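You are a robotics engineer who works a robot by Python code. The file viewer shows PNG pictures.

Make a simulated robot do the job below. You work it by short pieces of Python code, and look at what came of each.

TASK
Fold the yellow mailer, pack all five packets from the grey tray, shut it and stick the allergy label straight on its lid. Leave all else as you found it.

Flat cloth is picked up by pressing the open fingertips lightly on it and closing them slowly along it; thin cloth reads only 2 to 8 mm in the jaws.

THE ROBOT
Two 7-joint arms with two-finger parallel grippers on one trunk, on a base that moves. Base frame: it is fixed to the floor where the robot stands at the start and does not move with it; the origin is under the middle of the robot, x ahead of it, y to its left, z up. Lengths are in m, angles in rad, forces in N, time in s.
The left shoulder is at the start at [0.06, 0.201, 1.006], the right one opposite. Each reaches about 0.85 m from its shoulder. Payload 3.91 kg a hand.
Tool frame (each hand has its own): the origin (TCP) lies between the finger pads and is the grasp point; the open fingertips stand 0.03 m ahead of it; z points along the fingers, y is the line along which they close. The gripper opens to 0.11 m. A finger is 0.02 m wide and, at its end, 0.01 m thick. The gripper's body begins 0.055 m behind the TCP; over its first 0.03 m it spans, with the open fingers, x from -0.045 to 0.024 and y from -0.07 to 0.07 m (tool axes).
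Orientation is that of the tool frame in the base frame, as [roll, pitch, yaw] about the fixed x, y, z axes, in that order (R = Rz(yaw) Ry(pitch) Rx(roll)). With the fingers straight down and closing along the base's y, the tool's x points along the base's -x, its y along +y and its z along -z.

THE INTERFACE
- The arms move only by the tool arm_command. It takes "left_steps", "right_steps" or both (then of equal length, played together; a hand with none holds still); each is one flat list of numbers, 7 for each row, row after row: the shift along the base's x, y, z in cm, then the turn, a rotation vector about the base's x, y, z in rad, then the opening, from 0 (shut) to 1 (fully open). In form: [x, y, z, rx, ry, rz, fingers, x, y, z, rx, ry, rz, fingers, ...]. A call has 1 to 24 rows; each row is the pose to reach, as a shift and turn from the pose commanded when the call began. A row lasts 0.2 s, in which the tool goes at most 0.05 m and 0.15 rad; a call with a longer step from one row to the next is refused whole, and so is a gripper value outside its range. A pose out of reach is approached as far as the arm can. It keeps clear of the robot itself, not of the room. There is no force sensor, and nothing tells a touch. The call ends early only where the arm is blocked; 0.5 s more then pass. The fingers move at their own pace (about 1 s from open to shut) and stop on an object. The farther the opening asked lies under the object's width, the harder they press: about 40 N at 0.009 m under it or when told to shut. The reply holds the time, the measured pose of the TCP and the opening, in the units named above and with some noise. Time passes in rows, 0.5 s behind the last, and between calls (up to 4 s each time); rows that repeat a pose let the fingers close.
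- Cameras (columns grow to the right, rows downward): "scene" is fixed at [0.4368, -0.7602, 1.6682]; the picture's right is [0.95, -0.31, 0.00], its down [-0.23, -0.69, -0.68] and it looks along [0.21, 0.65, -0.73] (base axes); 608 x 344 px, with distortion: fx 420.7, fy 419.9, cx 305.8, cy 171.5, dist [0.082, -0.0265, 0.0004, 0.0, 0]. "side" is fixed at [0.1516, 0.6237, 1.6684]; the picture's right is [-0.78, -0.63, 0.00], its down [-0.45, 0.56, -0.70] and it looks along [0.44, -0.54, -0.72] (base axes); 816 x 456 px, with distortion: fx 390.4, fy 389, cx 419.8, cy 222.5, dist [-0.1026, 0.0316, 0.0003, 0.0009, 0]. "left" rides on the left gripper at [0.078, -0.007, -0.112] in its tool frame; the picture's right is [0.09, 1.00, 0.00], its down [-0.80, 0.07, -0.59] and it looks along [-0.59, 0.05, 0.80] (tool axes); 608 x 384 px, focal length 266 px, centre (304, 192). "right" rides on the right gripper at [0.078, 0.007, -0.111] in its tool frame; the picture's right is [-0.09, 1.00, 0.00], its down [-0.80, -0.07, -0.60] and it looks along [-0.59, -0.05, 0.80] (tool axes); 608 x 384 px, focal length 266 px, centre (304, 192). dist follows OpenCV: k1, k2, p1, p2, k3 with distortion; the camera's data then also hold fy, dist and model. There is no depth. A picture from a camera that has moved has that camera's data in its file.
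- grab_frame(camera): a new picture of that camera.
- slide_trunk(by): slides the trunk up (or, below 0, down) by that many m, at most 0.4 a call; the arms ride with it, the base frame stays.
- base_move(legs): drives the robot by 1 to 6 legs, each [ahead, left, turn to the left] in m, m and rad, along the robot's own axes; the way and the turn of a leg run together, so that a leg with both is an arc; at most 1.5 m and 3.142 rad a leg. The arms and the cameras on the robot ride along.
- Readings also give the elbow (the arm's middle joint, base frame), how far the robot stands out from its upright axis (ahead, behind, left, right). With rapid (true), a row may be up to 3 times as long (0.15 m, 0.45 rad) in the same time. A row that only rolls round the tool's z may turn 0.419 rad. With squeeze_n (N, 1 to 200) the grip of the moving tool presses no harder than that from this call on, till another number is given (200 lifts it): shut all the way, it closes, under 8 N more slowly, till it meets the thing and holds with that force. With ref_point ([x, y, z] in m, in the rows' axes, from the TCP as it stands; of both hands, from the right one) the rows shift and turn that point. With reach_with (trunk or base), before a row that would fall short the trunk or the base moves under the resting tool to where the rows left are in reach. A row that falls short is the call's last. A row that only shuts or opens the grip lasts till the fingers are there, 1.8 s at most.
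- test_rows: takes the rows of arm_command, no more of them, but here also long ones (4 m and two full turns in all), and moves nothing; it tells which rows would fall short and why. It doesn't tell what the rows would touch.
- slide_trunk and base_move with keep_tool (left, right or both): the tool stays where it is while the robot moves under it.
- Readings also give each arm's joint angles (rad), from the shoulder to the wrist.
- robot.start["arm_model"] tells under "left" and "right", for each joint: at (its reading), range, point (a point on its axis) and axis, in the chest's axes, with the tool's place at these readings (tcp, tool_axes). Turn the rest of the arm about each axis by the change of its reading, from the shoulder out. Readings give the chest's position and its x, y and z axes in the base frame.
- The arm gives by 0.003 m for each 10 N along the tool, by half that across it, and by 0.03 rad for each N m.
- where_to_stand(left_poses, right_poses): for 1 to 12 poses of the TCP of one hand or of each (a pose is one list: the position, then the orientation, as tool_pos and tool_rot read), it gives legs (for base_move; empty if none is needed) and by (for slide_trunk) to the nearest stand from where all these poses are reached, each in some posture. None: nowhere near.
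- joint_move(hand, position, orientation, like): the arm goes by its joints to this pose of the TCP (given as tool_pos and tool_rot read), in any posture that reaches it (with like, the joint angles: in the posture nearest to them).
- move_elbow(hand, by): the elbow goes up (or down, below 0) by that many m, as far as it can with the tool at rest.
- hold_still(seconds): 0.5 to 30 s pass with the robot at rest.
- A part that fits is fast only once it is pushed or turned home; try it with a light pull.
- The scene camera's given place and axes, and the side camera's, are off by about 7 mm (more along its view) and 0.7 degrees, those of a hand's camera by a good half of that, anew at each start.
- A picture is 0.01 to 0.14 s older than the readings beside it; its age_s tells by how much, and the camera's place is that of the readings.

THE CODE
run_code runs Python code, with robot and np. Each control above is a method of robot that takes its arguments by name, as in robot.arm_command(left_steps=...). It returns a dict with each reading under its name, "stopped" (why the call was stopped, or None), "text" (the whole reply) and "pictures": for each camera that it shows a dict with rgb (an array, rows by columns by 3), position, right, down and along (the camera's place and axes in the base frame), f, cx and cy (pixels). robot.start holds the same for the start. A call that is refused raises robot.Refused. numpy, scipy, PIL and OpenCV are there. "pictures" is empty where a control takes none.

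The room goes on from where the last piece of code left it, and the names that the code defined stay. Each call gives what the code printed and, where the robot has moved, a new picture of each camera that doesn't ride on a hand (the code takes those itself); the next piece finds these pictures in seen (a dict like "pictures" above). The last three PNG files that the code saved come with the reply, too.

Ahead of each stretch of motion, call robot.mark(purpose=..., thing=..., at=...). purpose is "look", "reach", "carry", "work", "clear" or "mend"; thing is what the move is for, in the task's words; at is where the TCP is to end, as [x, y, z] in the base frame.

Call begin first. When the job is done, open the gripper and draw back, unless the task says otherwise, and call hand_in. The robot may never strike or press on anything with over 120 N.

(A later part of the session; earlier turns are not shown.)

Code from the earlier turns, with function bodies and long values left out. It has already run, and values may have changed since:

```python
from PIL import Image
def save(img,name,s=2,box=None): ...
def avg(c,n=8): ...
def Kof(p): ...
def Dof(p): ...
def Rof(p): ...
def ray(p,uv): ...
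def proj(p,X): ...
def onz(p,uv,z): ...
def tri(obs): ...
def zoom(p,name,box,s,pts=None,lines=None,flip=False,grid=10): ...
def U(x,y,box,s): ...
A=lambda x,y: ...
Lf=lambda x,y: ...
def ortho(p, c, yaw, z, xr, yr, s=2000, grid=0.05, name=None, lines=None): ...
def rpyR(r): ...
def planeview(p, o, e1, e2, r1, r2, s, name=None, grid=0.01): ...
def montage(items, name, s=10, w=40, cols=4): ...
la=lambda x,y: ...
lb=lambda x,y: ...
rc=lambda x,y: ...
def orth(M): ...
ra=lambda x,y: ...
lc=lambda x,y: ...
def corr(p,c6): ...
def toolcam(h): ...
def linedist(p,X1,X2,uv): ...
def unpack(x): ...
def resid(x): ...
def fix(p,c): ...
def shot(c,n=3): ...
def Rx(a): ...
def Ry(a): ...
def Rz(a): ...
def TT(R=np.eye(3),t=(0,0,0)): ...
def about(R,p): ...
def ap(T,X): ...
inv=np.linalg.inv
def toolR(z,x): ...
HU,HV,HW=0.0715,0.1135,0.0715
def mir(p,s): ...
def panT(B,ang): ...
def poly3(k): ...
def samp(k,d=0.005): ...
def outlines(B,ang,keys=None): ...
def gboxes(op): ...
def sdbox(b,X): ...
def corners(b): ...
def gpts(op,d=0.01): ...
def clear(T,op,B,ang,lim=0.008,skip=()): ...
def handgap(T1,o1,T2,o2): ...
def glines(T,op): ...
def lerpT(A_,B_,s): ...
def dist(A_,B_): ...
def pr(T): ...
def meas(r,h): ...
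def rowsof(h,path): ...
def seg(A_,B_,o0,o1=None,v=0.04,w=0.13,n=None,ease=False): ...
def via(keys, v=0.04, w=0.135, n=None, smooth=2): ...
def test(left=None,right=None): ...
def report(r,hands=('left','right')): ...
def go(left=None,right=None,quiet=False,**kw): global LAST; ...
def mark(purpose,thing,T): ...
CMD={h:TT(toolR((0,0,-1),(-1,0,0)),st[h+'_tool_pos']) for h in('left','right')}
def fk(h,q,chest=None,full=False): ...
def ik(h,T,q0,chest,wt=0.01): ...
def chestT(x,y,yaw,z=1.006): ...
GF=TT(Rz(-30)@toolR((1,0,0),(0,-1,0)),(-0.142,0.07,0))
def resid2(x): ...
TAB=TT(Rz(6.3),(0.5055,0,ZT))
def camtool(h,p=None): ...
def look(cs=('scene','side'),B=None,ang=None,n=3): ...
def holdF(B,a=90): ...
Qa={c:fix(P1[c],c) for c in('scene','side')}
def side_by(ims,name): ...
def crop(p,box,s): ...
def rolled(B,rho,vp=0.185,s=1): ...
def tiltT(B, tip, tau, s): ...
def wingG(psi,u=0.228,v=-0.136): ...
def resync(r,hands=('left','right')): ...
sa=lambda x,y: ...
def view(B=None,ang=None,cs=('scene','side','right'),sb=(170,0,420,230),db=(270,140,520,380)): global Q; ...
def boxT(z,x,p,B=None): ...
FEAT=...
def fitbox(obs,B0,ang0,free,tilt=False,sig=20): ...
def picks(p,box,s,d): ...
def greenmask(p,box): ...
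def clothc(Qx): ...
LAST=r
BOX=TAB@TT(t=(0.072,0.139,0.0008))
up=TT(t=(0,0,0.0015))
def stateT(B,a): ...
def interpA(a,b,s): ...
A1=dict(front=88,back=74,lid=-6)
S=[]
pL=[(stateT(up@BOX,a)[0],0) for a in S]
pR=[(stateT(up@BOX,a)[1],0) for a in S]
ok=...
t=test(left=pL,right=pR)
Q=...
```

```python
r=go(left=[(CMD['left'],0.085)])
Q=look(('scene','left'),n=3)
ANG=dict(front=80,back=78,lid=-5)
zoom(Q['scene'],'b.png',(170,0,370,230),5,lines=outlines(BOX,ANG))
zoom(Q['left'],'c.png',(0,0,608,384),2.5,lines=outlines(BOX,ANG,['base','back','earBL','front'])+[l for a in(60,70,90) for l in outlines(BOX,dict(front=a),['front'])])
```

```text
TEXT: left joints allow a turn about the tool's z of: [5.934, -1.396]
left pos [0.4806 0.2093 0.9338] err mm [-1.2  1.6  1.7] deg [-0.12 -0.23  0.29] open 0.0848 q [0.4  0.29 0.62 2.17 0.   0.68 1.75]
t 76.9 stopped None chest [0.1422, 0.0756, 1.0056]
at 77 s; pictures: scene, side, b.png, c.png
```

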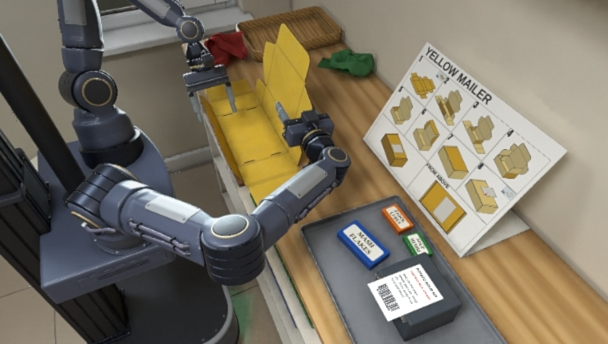

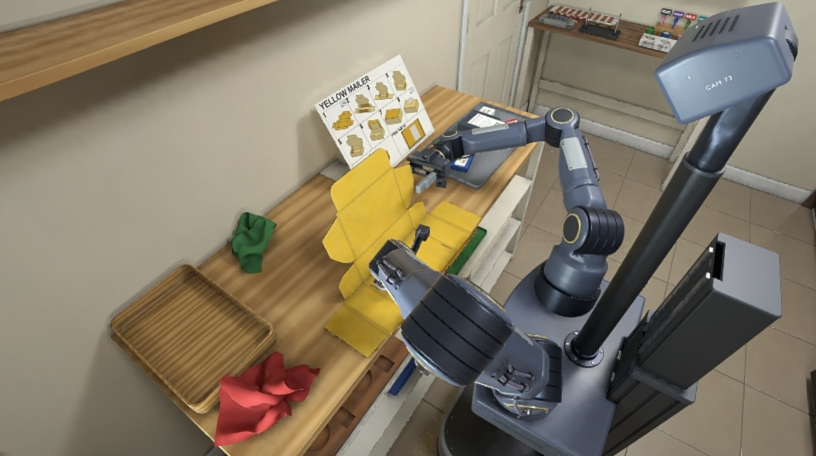

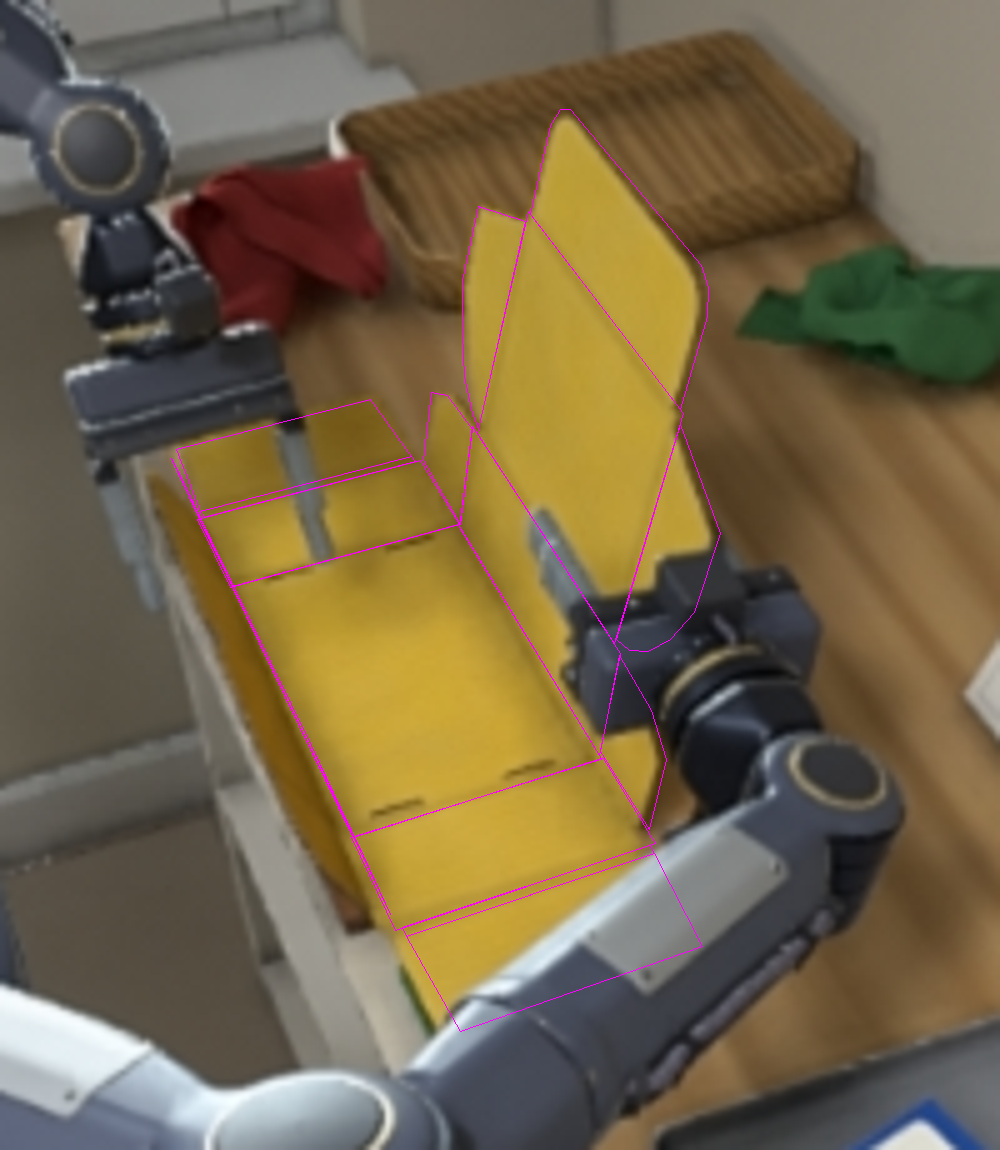

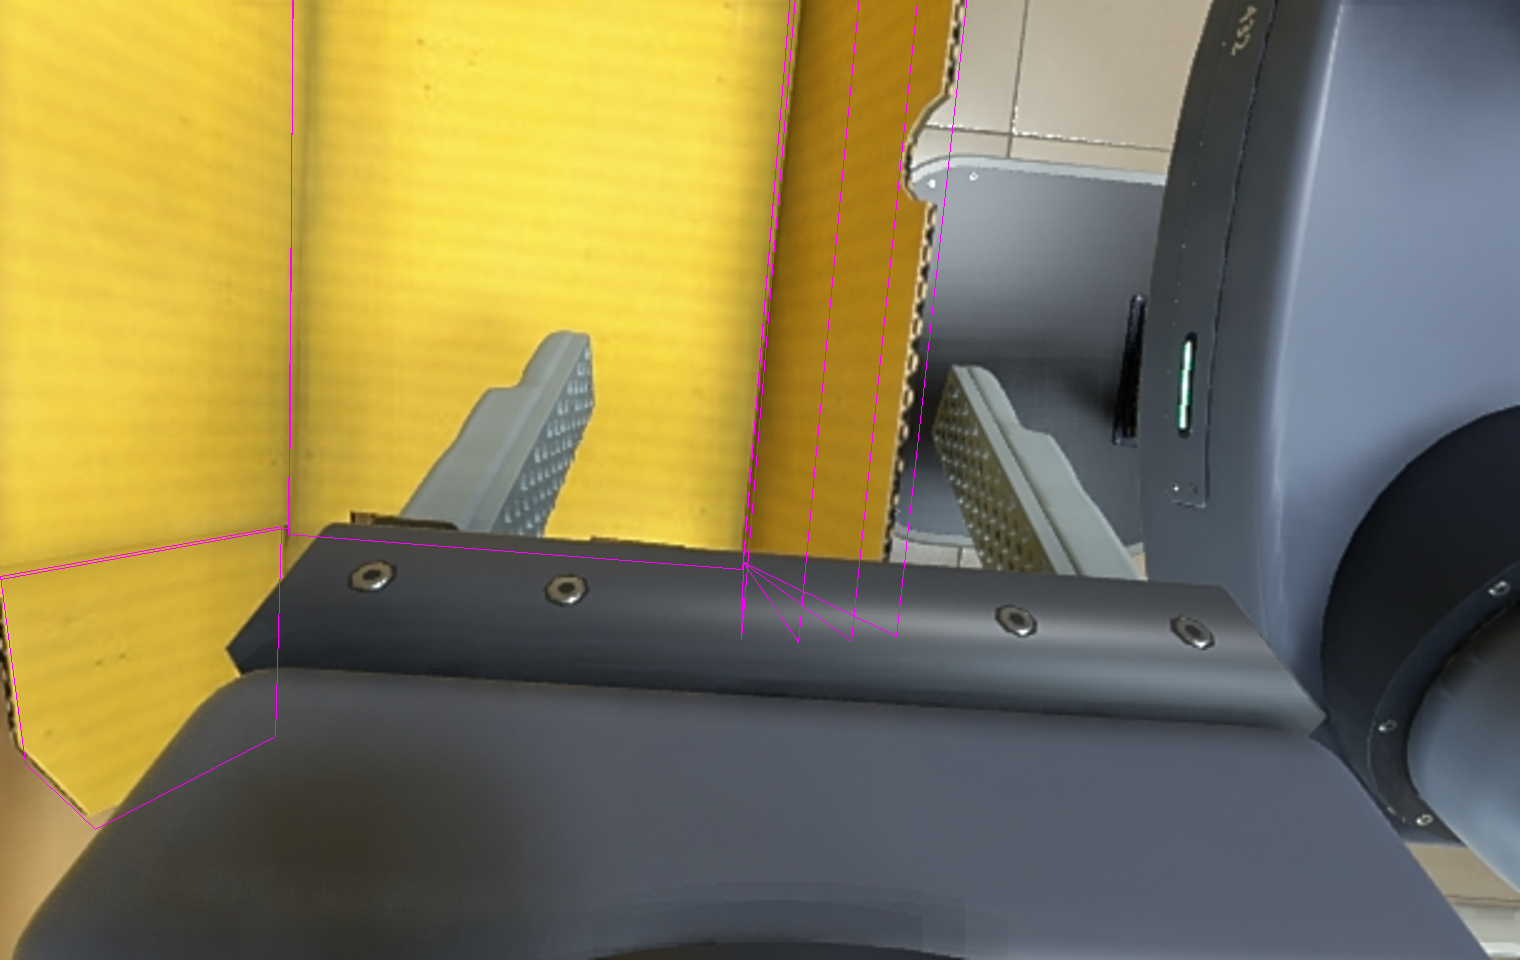

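```python
Te=tiltT(BOX,(0.122,-0.205,0.075),45,-1)
k1=CMD['right']@TT(t=(0,0,-0.08))
k2=lerpT(k1,Te,0.5); k2[:3,3]+=BOX[:3,:3]@np.array([0,-0.012,0.0])
pR=via([(CMD['right'],.06),(k1,.06),(k2,.02),(Te,0.0)],smooth=1)
print(len(pR),test(right=pR))
for a in (dict(front=89,back=78,lid=-5),dict(front=89,back=62,lid=-10)): print([clear(T,o,BOX,a,0.012) for T,o in pR[2:]])
```

```text
14 every row is in reach
[{}, {}, {}, {}, {}, {}, {}, {}, {}, {}, {}, {}]
[{}, {}, {}, {}, {}, {}, {}, {}, {}, {}, {}, {}]
at 77 s; pictures: scene, side
```

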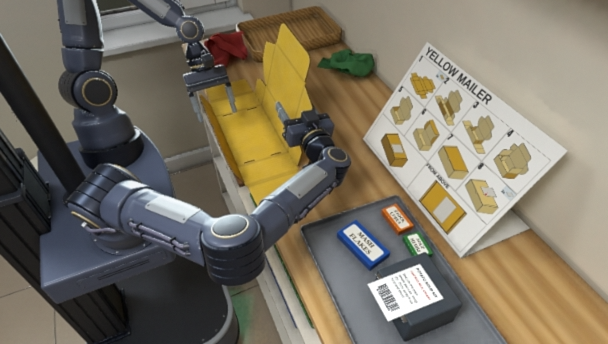

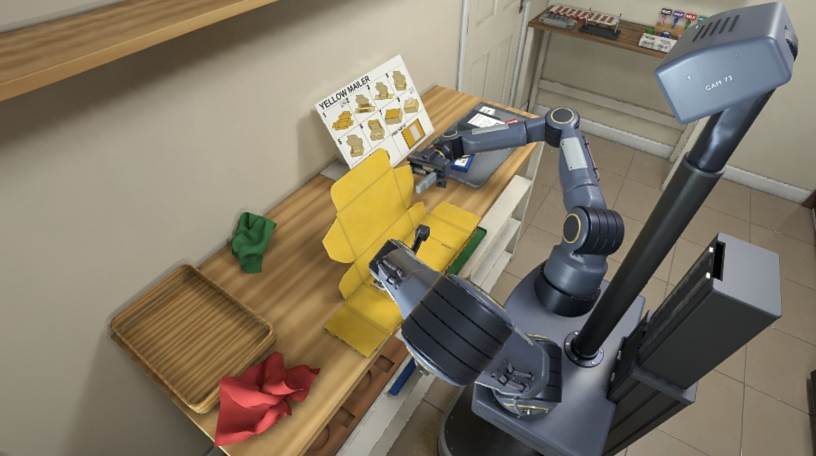

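```python
mark('reach','front wall of the yellow mailer',CMD['left'])
r=go(left=[(CMD['left'],0)],squeeze_n=30)
mark('reach','right back ear of the yellow mailer',Te)
r=go(right=pR)
ANG=dict(front=89,back=72,lid=-8)
view(cs=('scene','side','right'),sb=(170,0,370,230),db=(300,130,500,380))
```

```text
TEXT: left joints allow a turn about the tool's z of: [5.934, -1.396]
left pos [0.4808 0.2091 0.9341] err mm [-1.   1.4  2. ] deg [-0.03 -0.02 -0.28] open 0.0027 q [0.4  0.29 0.61 2.16 0.   0.69 1.75]
t 80.1 stopped None chest [0.1421, 0.0755, 1.0056]
TEXT: right joints allow a turn about the tool's z of: [3.491, -3.491]
right pos [ 0.7065 -0.0674  0.9579] err mm [-1.4 -2.   1.6] deg [-0.36  0.19 -0.42] open 0.0049 q [ 0.47  0.7   0.44  1.31  0.16  1.24 -0.17]
t 83.5 stopped None chest [0.1421, 0.0756, 1.0056]
at 83 s; pictures: scene, side, a.png, b.png, c.png
```

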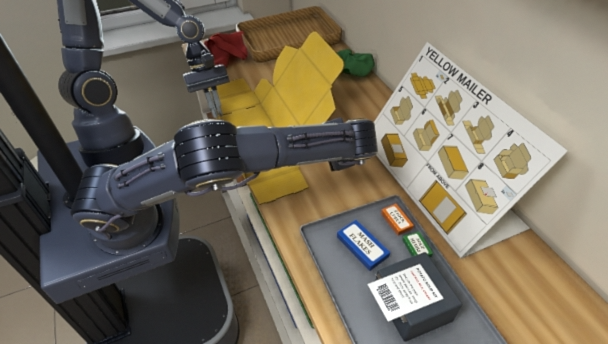

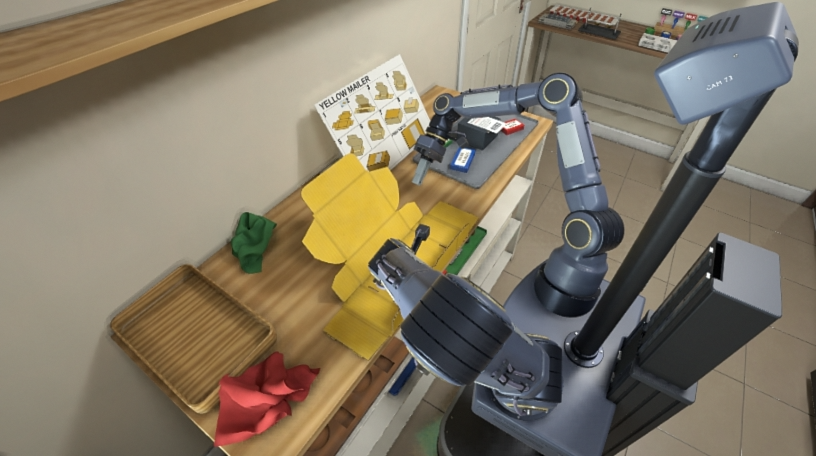

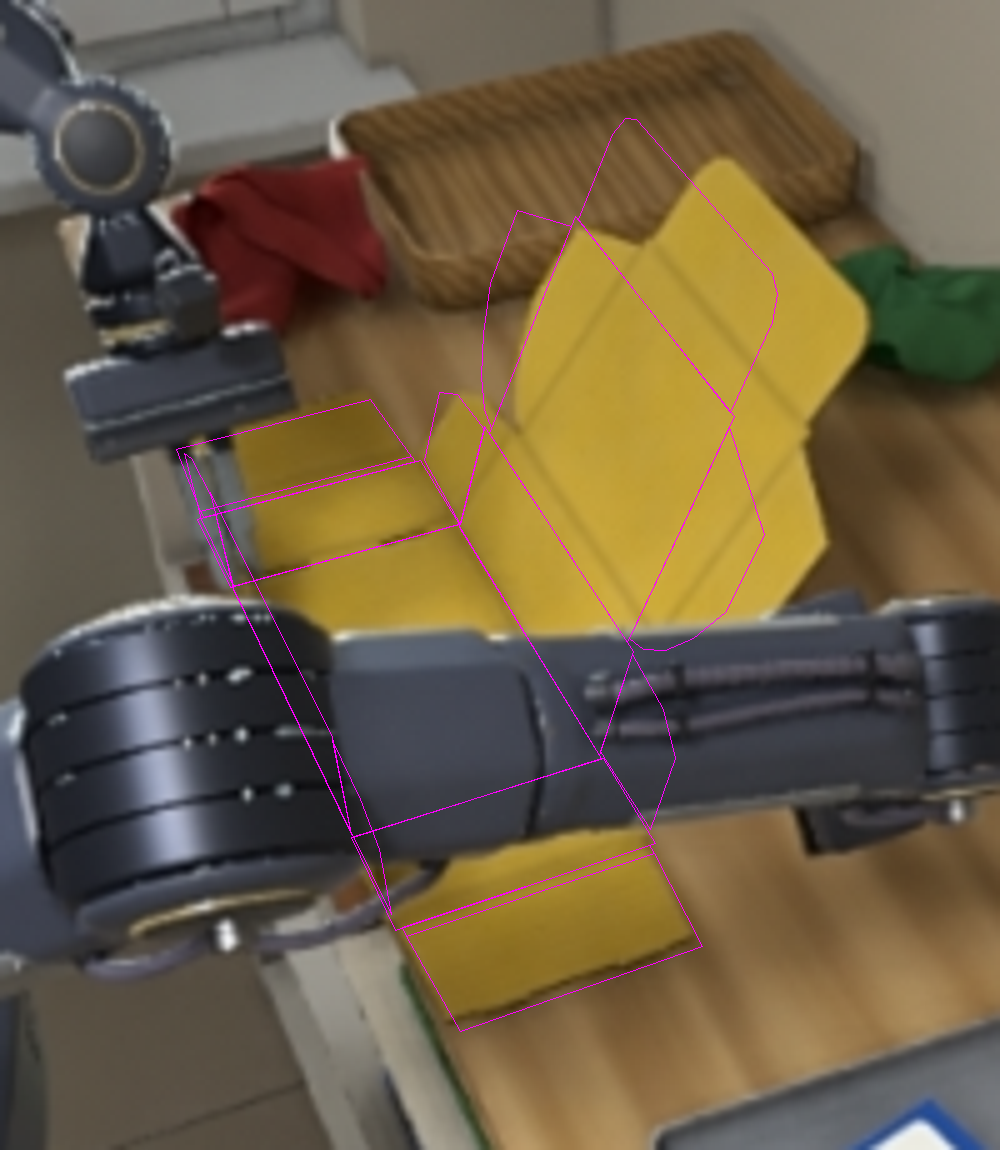

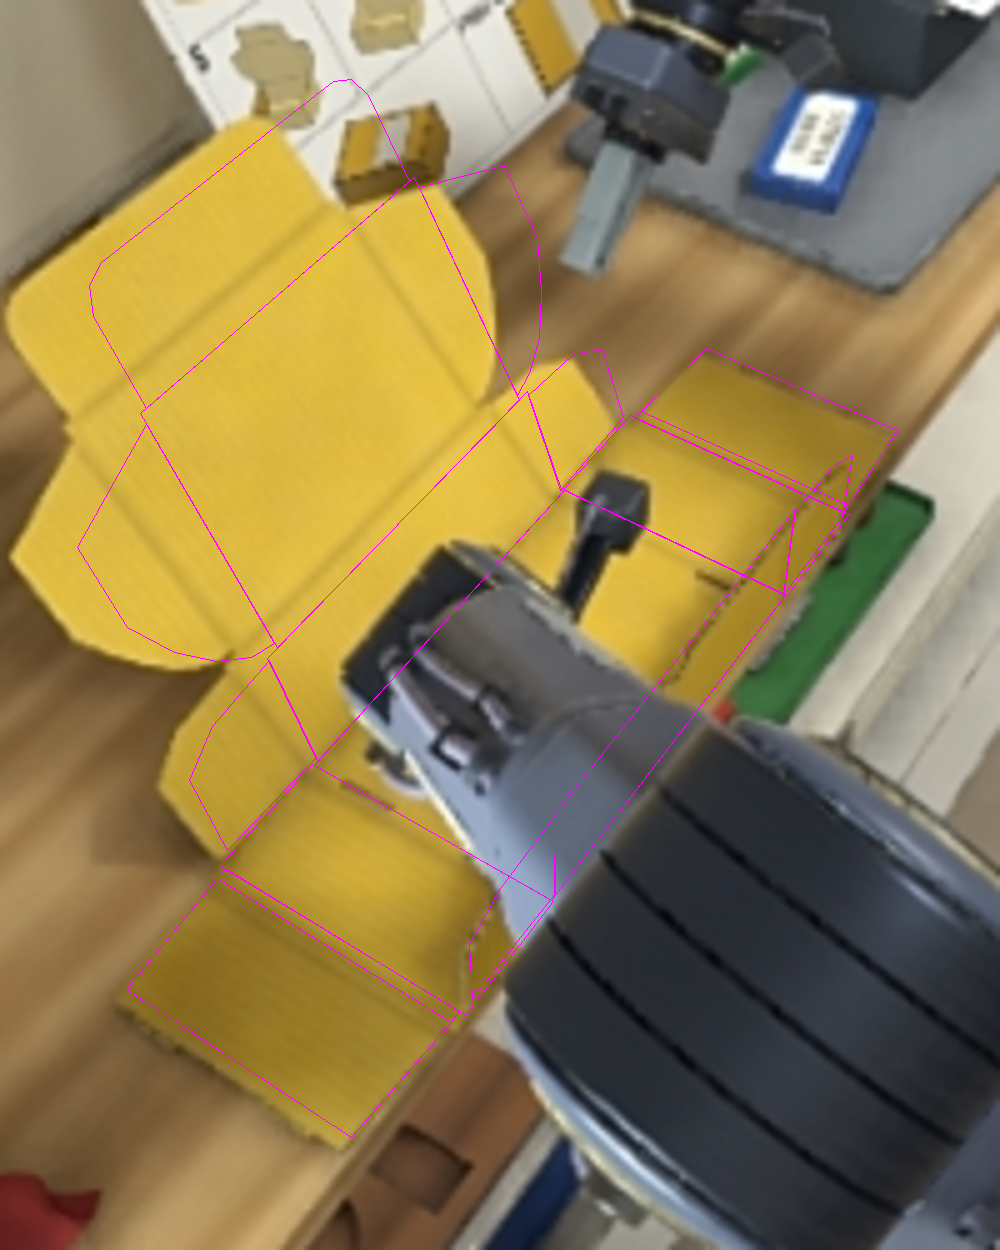

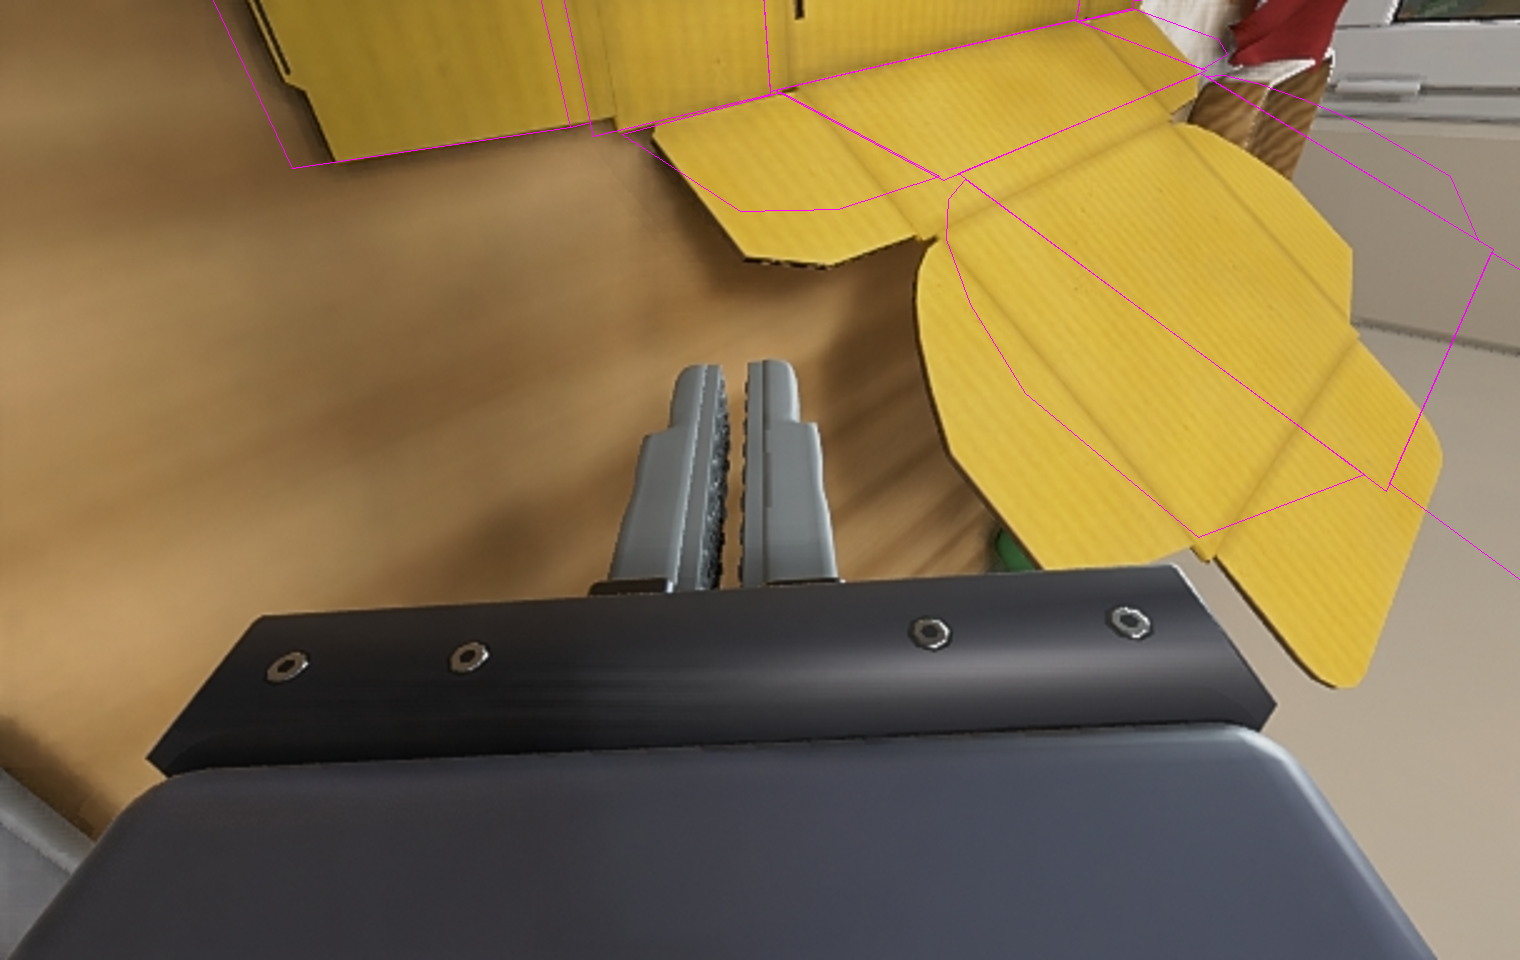

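```python
obs=picks(Q['scene'],(170,0),5,dict(inFR=(447,1023),inBR=(695,935),wingL=(580,228),lidfL=(648,243),lidfR=(806,428),wingR=(828,545),eB1L=(460,394),sBL=(403,538)))
obs+=picks(Q['side'],(300,130),5,dict(inBL=(115,998),inFL=(341,1150),inBR=(706,349),inFR=(894,432),wingL=(12,556),lidfL=(72,415),lidfR=(340,205),wingR=(437,183),eB1L=(160,787),eB1R=(573,362),lidhL=(237,650),lidhR=(484,402)))
obs+=picks(Q['right'],(0,0),2.5,dict(inBR=(336,160),eB0R=(655,130),eB1R=(748,259),eB2R=(831,265),lidhR=(935,238),cBR=(795,89),lidfL=(1357,340),lidfR=(1216,555),wingL=(1352,320),wing2L=(1352,252),oBR=(617,131)))
Bf,Af=fitbox(obs,BOX,dict(front=89,back=55,lid=-10),['back','lid','tuck','wingR','wingL','earBR'],tilt=True)
print(pr(inv(panT(Bf,Af)['front'])@meas(LAST,'left')),pr(GF))
```

```text
pose in TAB [0.0719 0.147  0.0022] [0.1 0.5 0. ] {'front': 89.0, 'back': 52.3, 'lid': -0.4, 'tuck': 0.0, 'wingR': 2.4, 'wingL': 0.3, 'earBR': 1.1}
res [('inFR', 1.9), ('inBR', 0.1), ('wingL', 0.7), ('lidfL', 1.4), ('lidfR', 0.6), ('wingR', 1.0), ('eB1L', 0.8), ('sBL', 0.7), ('inBL', 0.7), ('inFL', 0.3), ('inBR', 1.7), ('inFR', 1.0), ('wingL', 1.0), ('lidfL', 1.4), ('lidfR', 2.0), ('wingR', 0.4), ('eB1L', 1.1), ('eB1R', 1.0), ('lidhL', 0.7), ('lidhR', 1.6), ('inBR', 1.8), ('eB0R', 3.4), ('eB1R', 0.9), ('eB2R', 0.8), ('lidhR', 1.6), ('cBR', 1.5), ('lidfL', 1.2), ('lidfR', 1.2), ('wingL', 26.7), ('wing2L', 34.9), ('oBR', 0.2)]
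[-0.1434, 0.064, -0.0013, -1.5618, 0.0079, -2.0927] [-0.142, 0.07, 0.0, -1.5708, 0.0, -2.0944]
at 83 s; pictures: none, as the robot has not moved
```

```python
BOX=TAB@TT(t=(0.072,0.147,0.0008)); GF[1,3]=0.062
print(dist(holdF(up@BOX,89),CMD['left']))
ANG=dict(front=89,back=52)
def pushT(B,a,pan,pt,R,op=0.0,gap=0.0012,depth=0.006):
    # place the closed fingertips against the outer face of panel at flat point pt
    Tp=panT(B,a)[pan]; n=-Tp[:3,2]; p=ap(Tp,(pt[0],pt[1],0))
    h=op/2+0.0095; cs=np.array([[x,y,z] for x in(-.01,.01) for y in(-h,h) for z in(-depth,depth)])@R.T
    c=p+n*(gap-(cs@n).min())
    return TT(R,c-R[:,2]*(0.03-depth))
def earpath(B,a,w,s,phis,tau=45,rad=0.048,ht=0.036):
    pan='ear'+w+('L' if s>0 else 'R'); R=tiltT(B,(0,0,0),tau,s)[:3,:3]; sg=-1 if w=='F' else 1
    return [pushT(B,dict(a,**{pan:p}),pan,(sg*(HU+ht),s*(0.1105+rad)),R) for p in phis]
phis=np.linspace(0,150,11); E=earpath(BOX,ANG,'F',-1,phis)
for p,T in zip(phis,E): print(round(p),ap(inv(BOX)@T,(0,0,.03)).round(3),clear(T,0,BOX,dict(ANG,earFR=p),0.008),round(handgap(T,0,CMD['left'],.003),3))
k1=tiltT(BOX,(-0.05,-0.215,0.075),45,-1); k2=tiltT(BOX,(-0.102,-0.195,0.06),45,-1); k3=TT(t=BOX[:3,:3]@np.array([-0.012,0,0]))@E[0]
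pa=via([(CMD['right'],0),(k1,0),(k2,0),(k3,0)],v=0.035,smooth=1)
print([clear(T,0,BOX,ANG,0.012) for T,o in pa]); pR=pa+[(T,0) for T in E]; print(len(pR),test(right=pR))
```

```text
(np.float64(2.7755575615628914e-17), 0.0)
0 [-0.084 -0.154  0.032] {'tip+:earFR': 1.0, 'fin+:earFR': 1.0, 'tip-:earFR': 1.2, 'fin-:earFR': 1.1} 0.186
15 [-0.073 -0.156  0.032] {'tip+:earFR': 1.8, 'fin+:earFR': 5.3, 'tip-:earFR': 3.5} 0.188
30 [-0.061 -0.156  0.032] {'tip+:earFR': 2.0, 'tip-:earFR': 5.4} 0.188
45 [-0.05  -0.152  0.032] {'tip+:earFR': 1.7, 'tip-:earFR': 6.4} 0.184
60 [-0.038 -0.144  0.032] {'tip+:earFR': 2.0, 'tip-:earFR': 7.6} 0.176
75 [-0.029 -0.133  0.032] {'tip+:earFR': 2.1} 0.166
90 [-0.024 -0.118  0.033] {'tip+:earFR': 1.5} 0.153
105 [-0.022 -0.108  0.033] {'tip+:earFR': 1.7} 0.143
120 [-0.023 -0.096  0.033] {'tip+:earFR': 2.5, 'tip-:earFR': 7.5} 0.131
135 [-0.027 -0.084  0.033] {'tip+:earFR': 1.8, 'tip-:earFR': 6.5} 0.118
150 [-0.035 -0.072  0.032] {'tip+:earFR': 1.5, 'tip-:earFR': 5.2} 0.106
[{}, {}, {}, {}, {}, {}, {}, {}]
19 every row is in reach
at 83 s; pictures: scene, side
```

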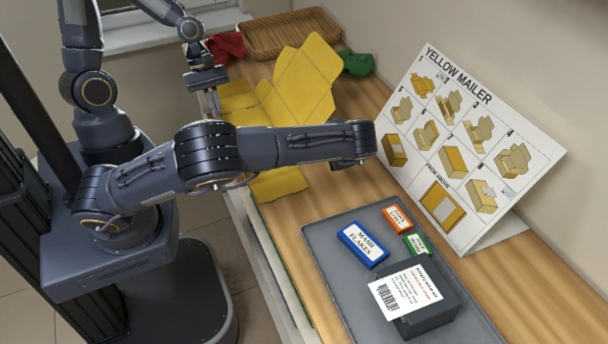

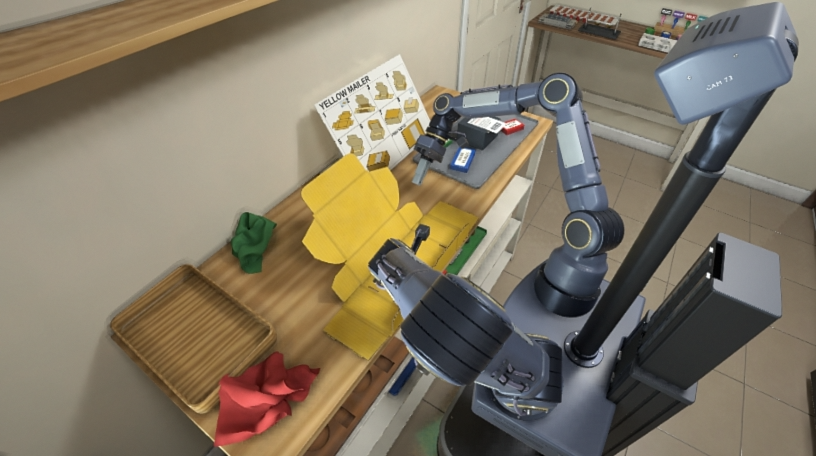

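```python
import inspect
print(FEAT)
view(BOX,ANG)
```

```text
{'sFL': ('base', -0.038, 0.1073), 'sBL': ('base', 0.038, 0.1073), 'sFR': ('base', -0.038, -0.1073), 'sBR': ('base', 0.038, -0.1073), 'notch': ('front', -0.132, 0), 'inBL': ('inL', 0.065, 0.2605), 'inFL': ('inL', -0.065, 0.2605), 'fwL': ('front', -0.143, 0.111), 'wingL': ('wingL', 0.2545, 0.164), 'wing2L': ('wingL', 0.208, 0.164), 'lidfL': ('lid', 0.283, 0.099), 'lidhL': ('lid', 0.1445, 0.103), 'eF0L': ('earFL', -0.076, 0.178), 'eF1L': ('earFL', -0.125, 0.178), 'eF2L': ('earFL', -0.138, 0.154), 'eB0L': ('earBL', 0.076, 0.178), 'eB1L': ('earBL', 0.125, 0.178), 'eB2L': ('earBL', 0.138, 0.154), 'cFL': ('base', -0.0715, 0.111), 'cBL': ('base', 0.0715, 0.111), 'bwL': ('back', 0.143, 0.111), 'oFL': ('outL', -0.0725, 0.185), 'oBL': ('outL', 0.0725, 0.185), 'tkL': ('tuck', 0.346, 0.092), 'inBR': ('inR', 0.065, -0.2605), 'inFR': ('inR', -0.065, -0.2605), 'fwR': ('front', -0.143, -0.111), 'wingR': ('wingR', 0.2545, -0.164), 'wing2R': ('wingR', 0.208, -0.164), 'lidfR': ('lid', 0.283, -0.099), 'lidhR': ('lid', 0.1445, -0.103), 'eF0R': ('earFR', -0.076, -0.178), 'eF1R': ('earFR', -0.125, -0.178), 'eF2R': ('earFR', -0.138, -0.154), 'eB0R': ('earBR', 0.076, -0.178), 'eB1R': ('earBR', 0.125, -0.178), 'eB2R': ('earBR', 0.138, -0.154), 'cFR': ('base', -0.0715, -0.111), 'cBR': ('base', 0.0715, -0.111), 'bwR': ('back', 0.143, -0.111), 'oFR': ('outR', -0.0725, -0.185), 'oBR': ('outR', 0.0725, -0.185), 'tkR': ('tuck', 0.346, -0.092)}
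at 83 s; pictures: a.png, b.png, c.png
```

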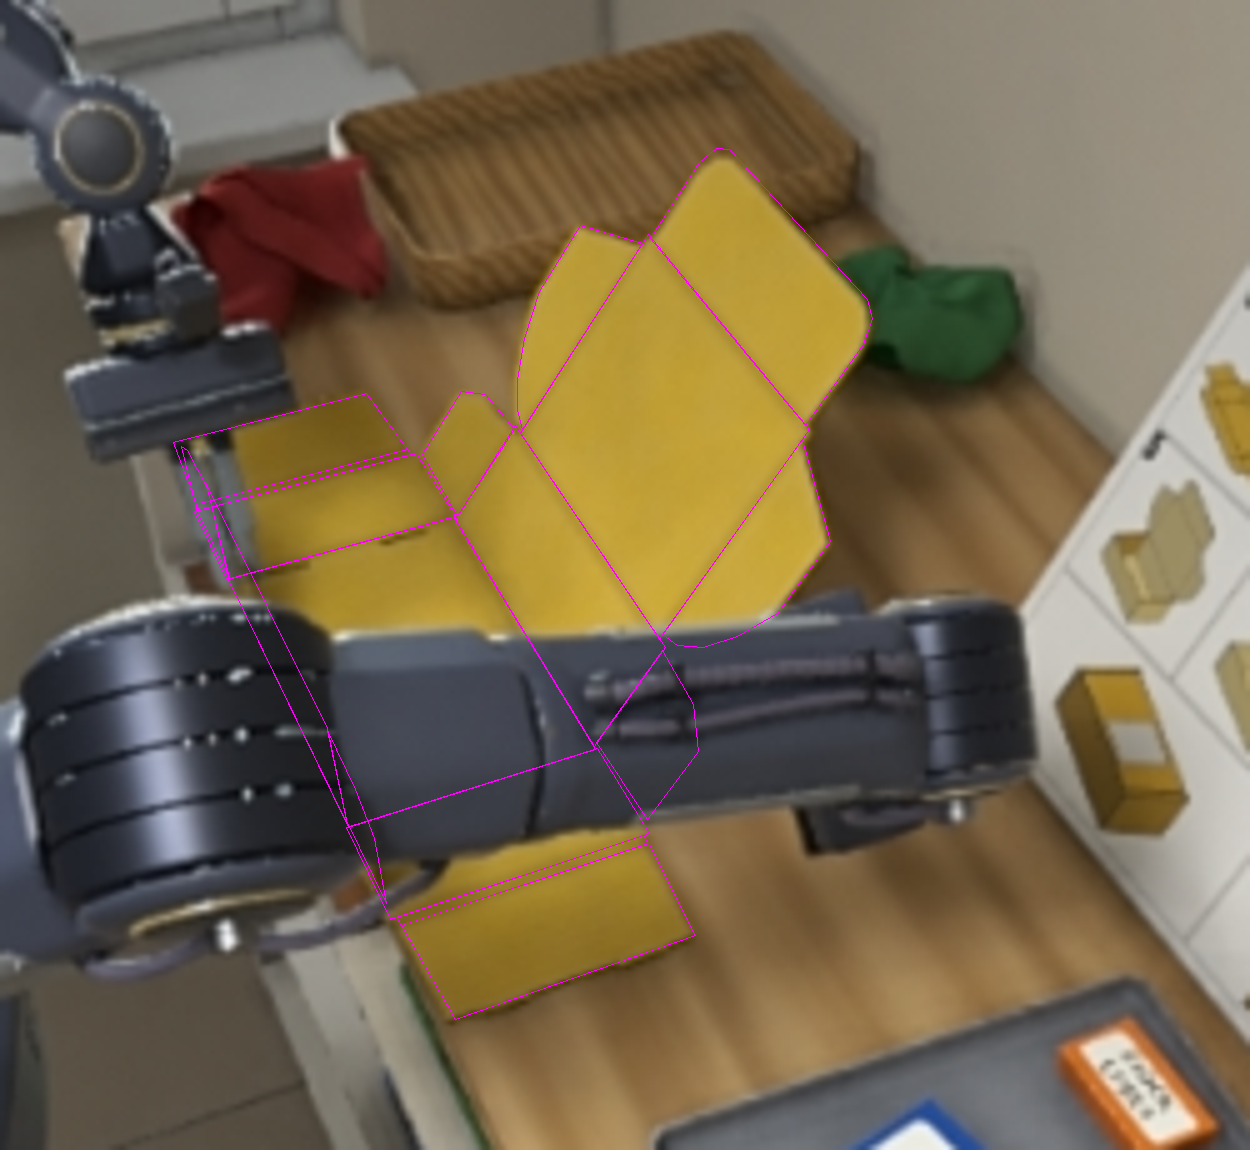

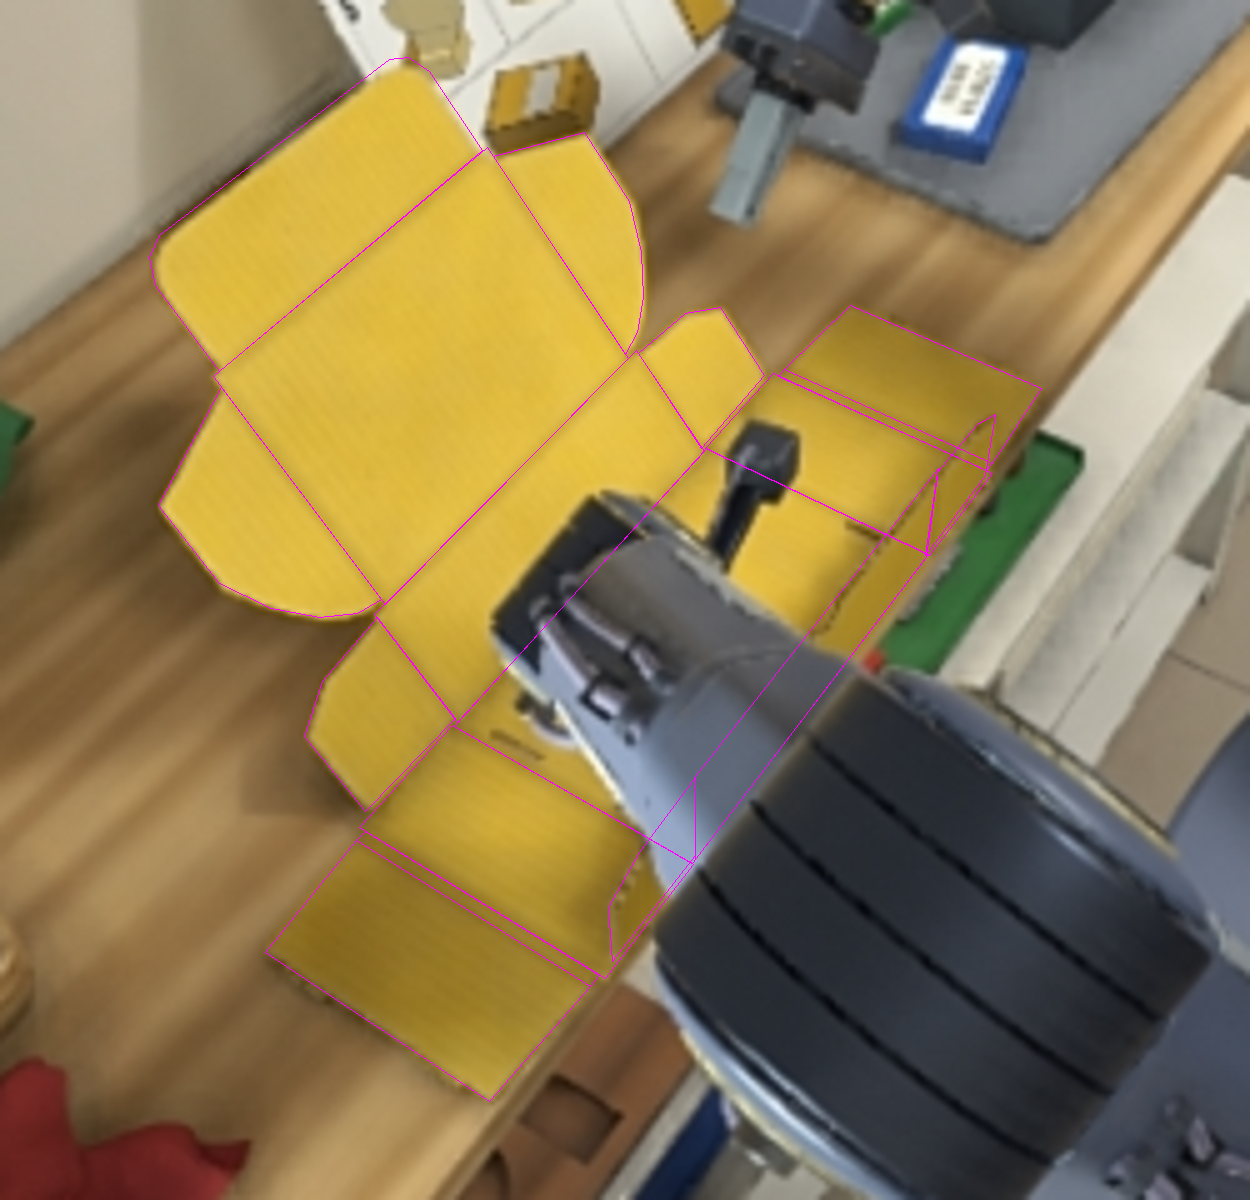

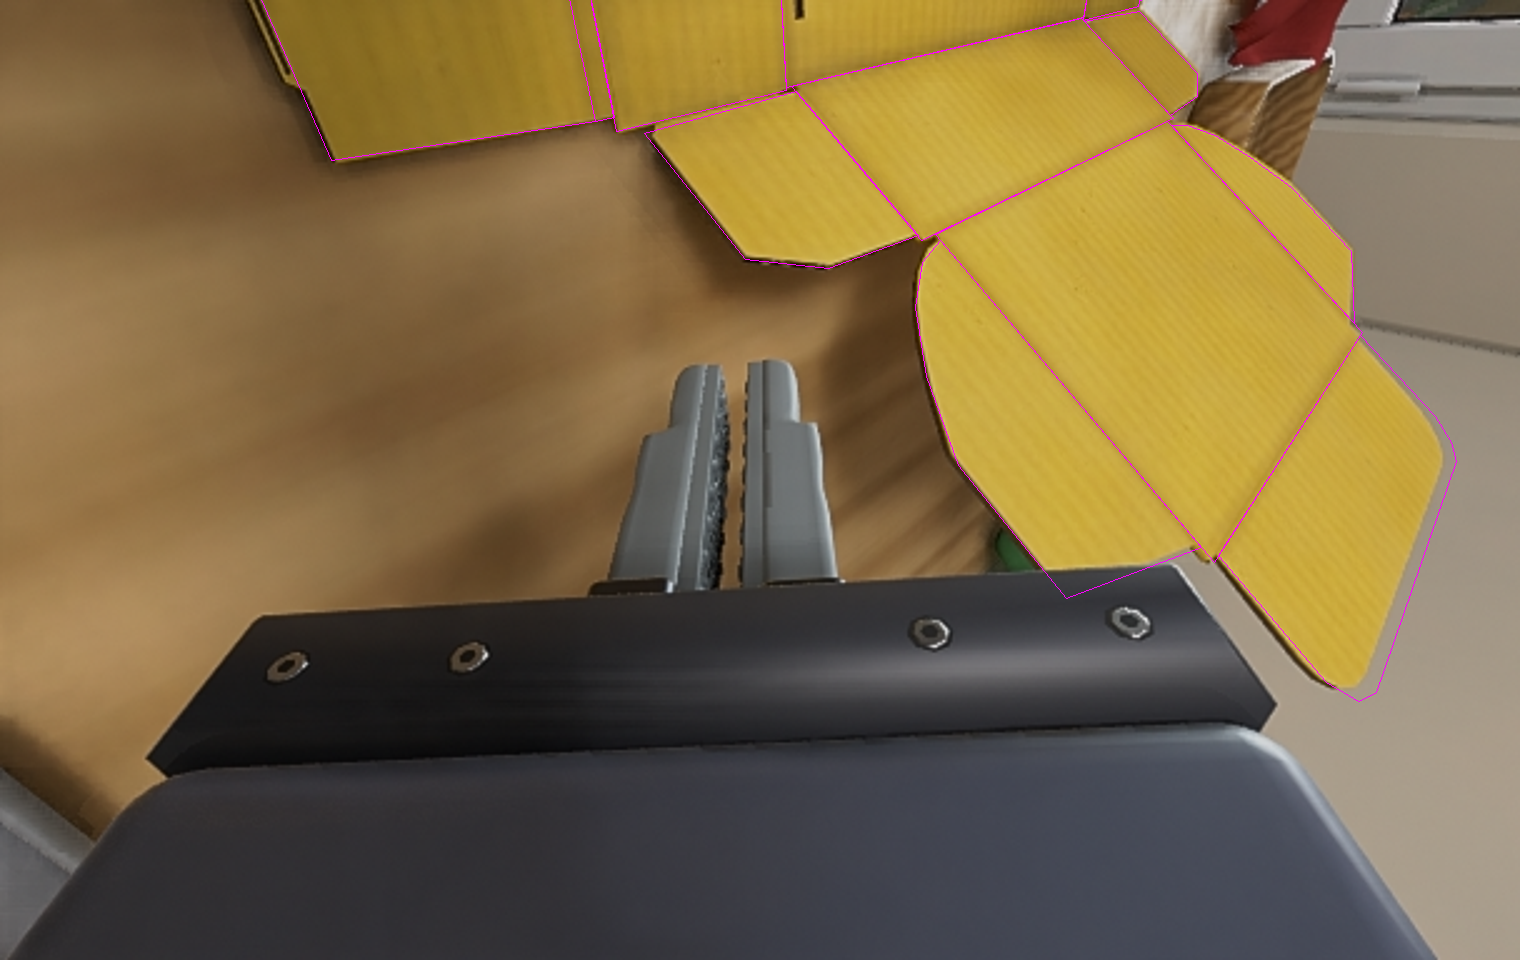

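```python
import glob,os
print(sorted(glob.glob('*.png'),key=os.path.getmtime)[-40:])
for c in('scene','side'):
    p=Qa[c]; Image.fromarray(p['rgb']).resize((p['rgb'].shape[1]*2,p['rgb'].shape[0]*2),Image.BICUBIC).save('w_%s.png'%c)
o=ap(TAB,(0.35,-0.015,0)); e1=-TAB[:3,1]; e2=ap(TAB,(0.5,-0.015,0.263))-o; e2/=np.linalg.norm(e2)
I1=planeview(Qa['scene'],o,e1,e2,(-0.01,0.44),(-0.01,0.32),3000,grid=0); I1.save('c.png')
print(len(pR)); 
for T,op in pR: print((inv(BOX)@T@np.array([0,0,.03,1]))[:3].round(4),op)
```

```text
['r.png', 'sc.png', 'sd.png', 'l.png', 'a.png', 'b.png', 'c.png']
19
[ 0.0877 -0.2134  0.075 ] 0.0
[ 0.0534 -0.2138  0.075 ] 0.0
[ 0.0191 -0.2142  0.075 ] 0.0
[-0.0152 -0.2146  0.075 ] 0.0
[-0.0494 -0.2134  0.0738] 0.0
[-0.0811 -0.203   0.066 ] 0.0
[-0.0996 -0.1822  0.0511] 0.0
[-0.0955 -0.1543  0.0316] 0.0
[-0.0835 -0.1543  0.0316] 0
[-0.073  -0.1562  0.0317] 0
[-0.0614 -0.1555  0.0319] 0
[-0.0495 -0.1515  0.0321] 0
[-0.0384 -0.1439  0.0323] 0
[-0.0295 -0.1326  0.0325] 0
[-0.0241 -0.1184  0.0326] 0
[-0.0221 -0.1077  0.0326] 0
[-0.0227 -0.0958  0.0326] 0
[-0.0269 -0.0836  0.0325] 0
[-0.0349 -0.0723  0.0324] 0
at 83 s; pictures: w_scene.png, w_side.png, c.png
```

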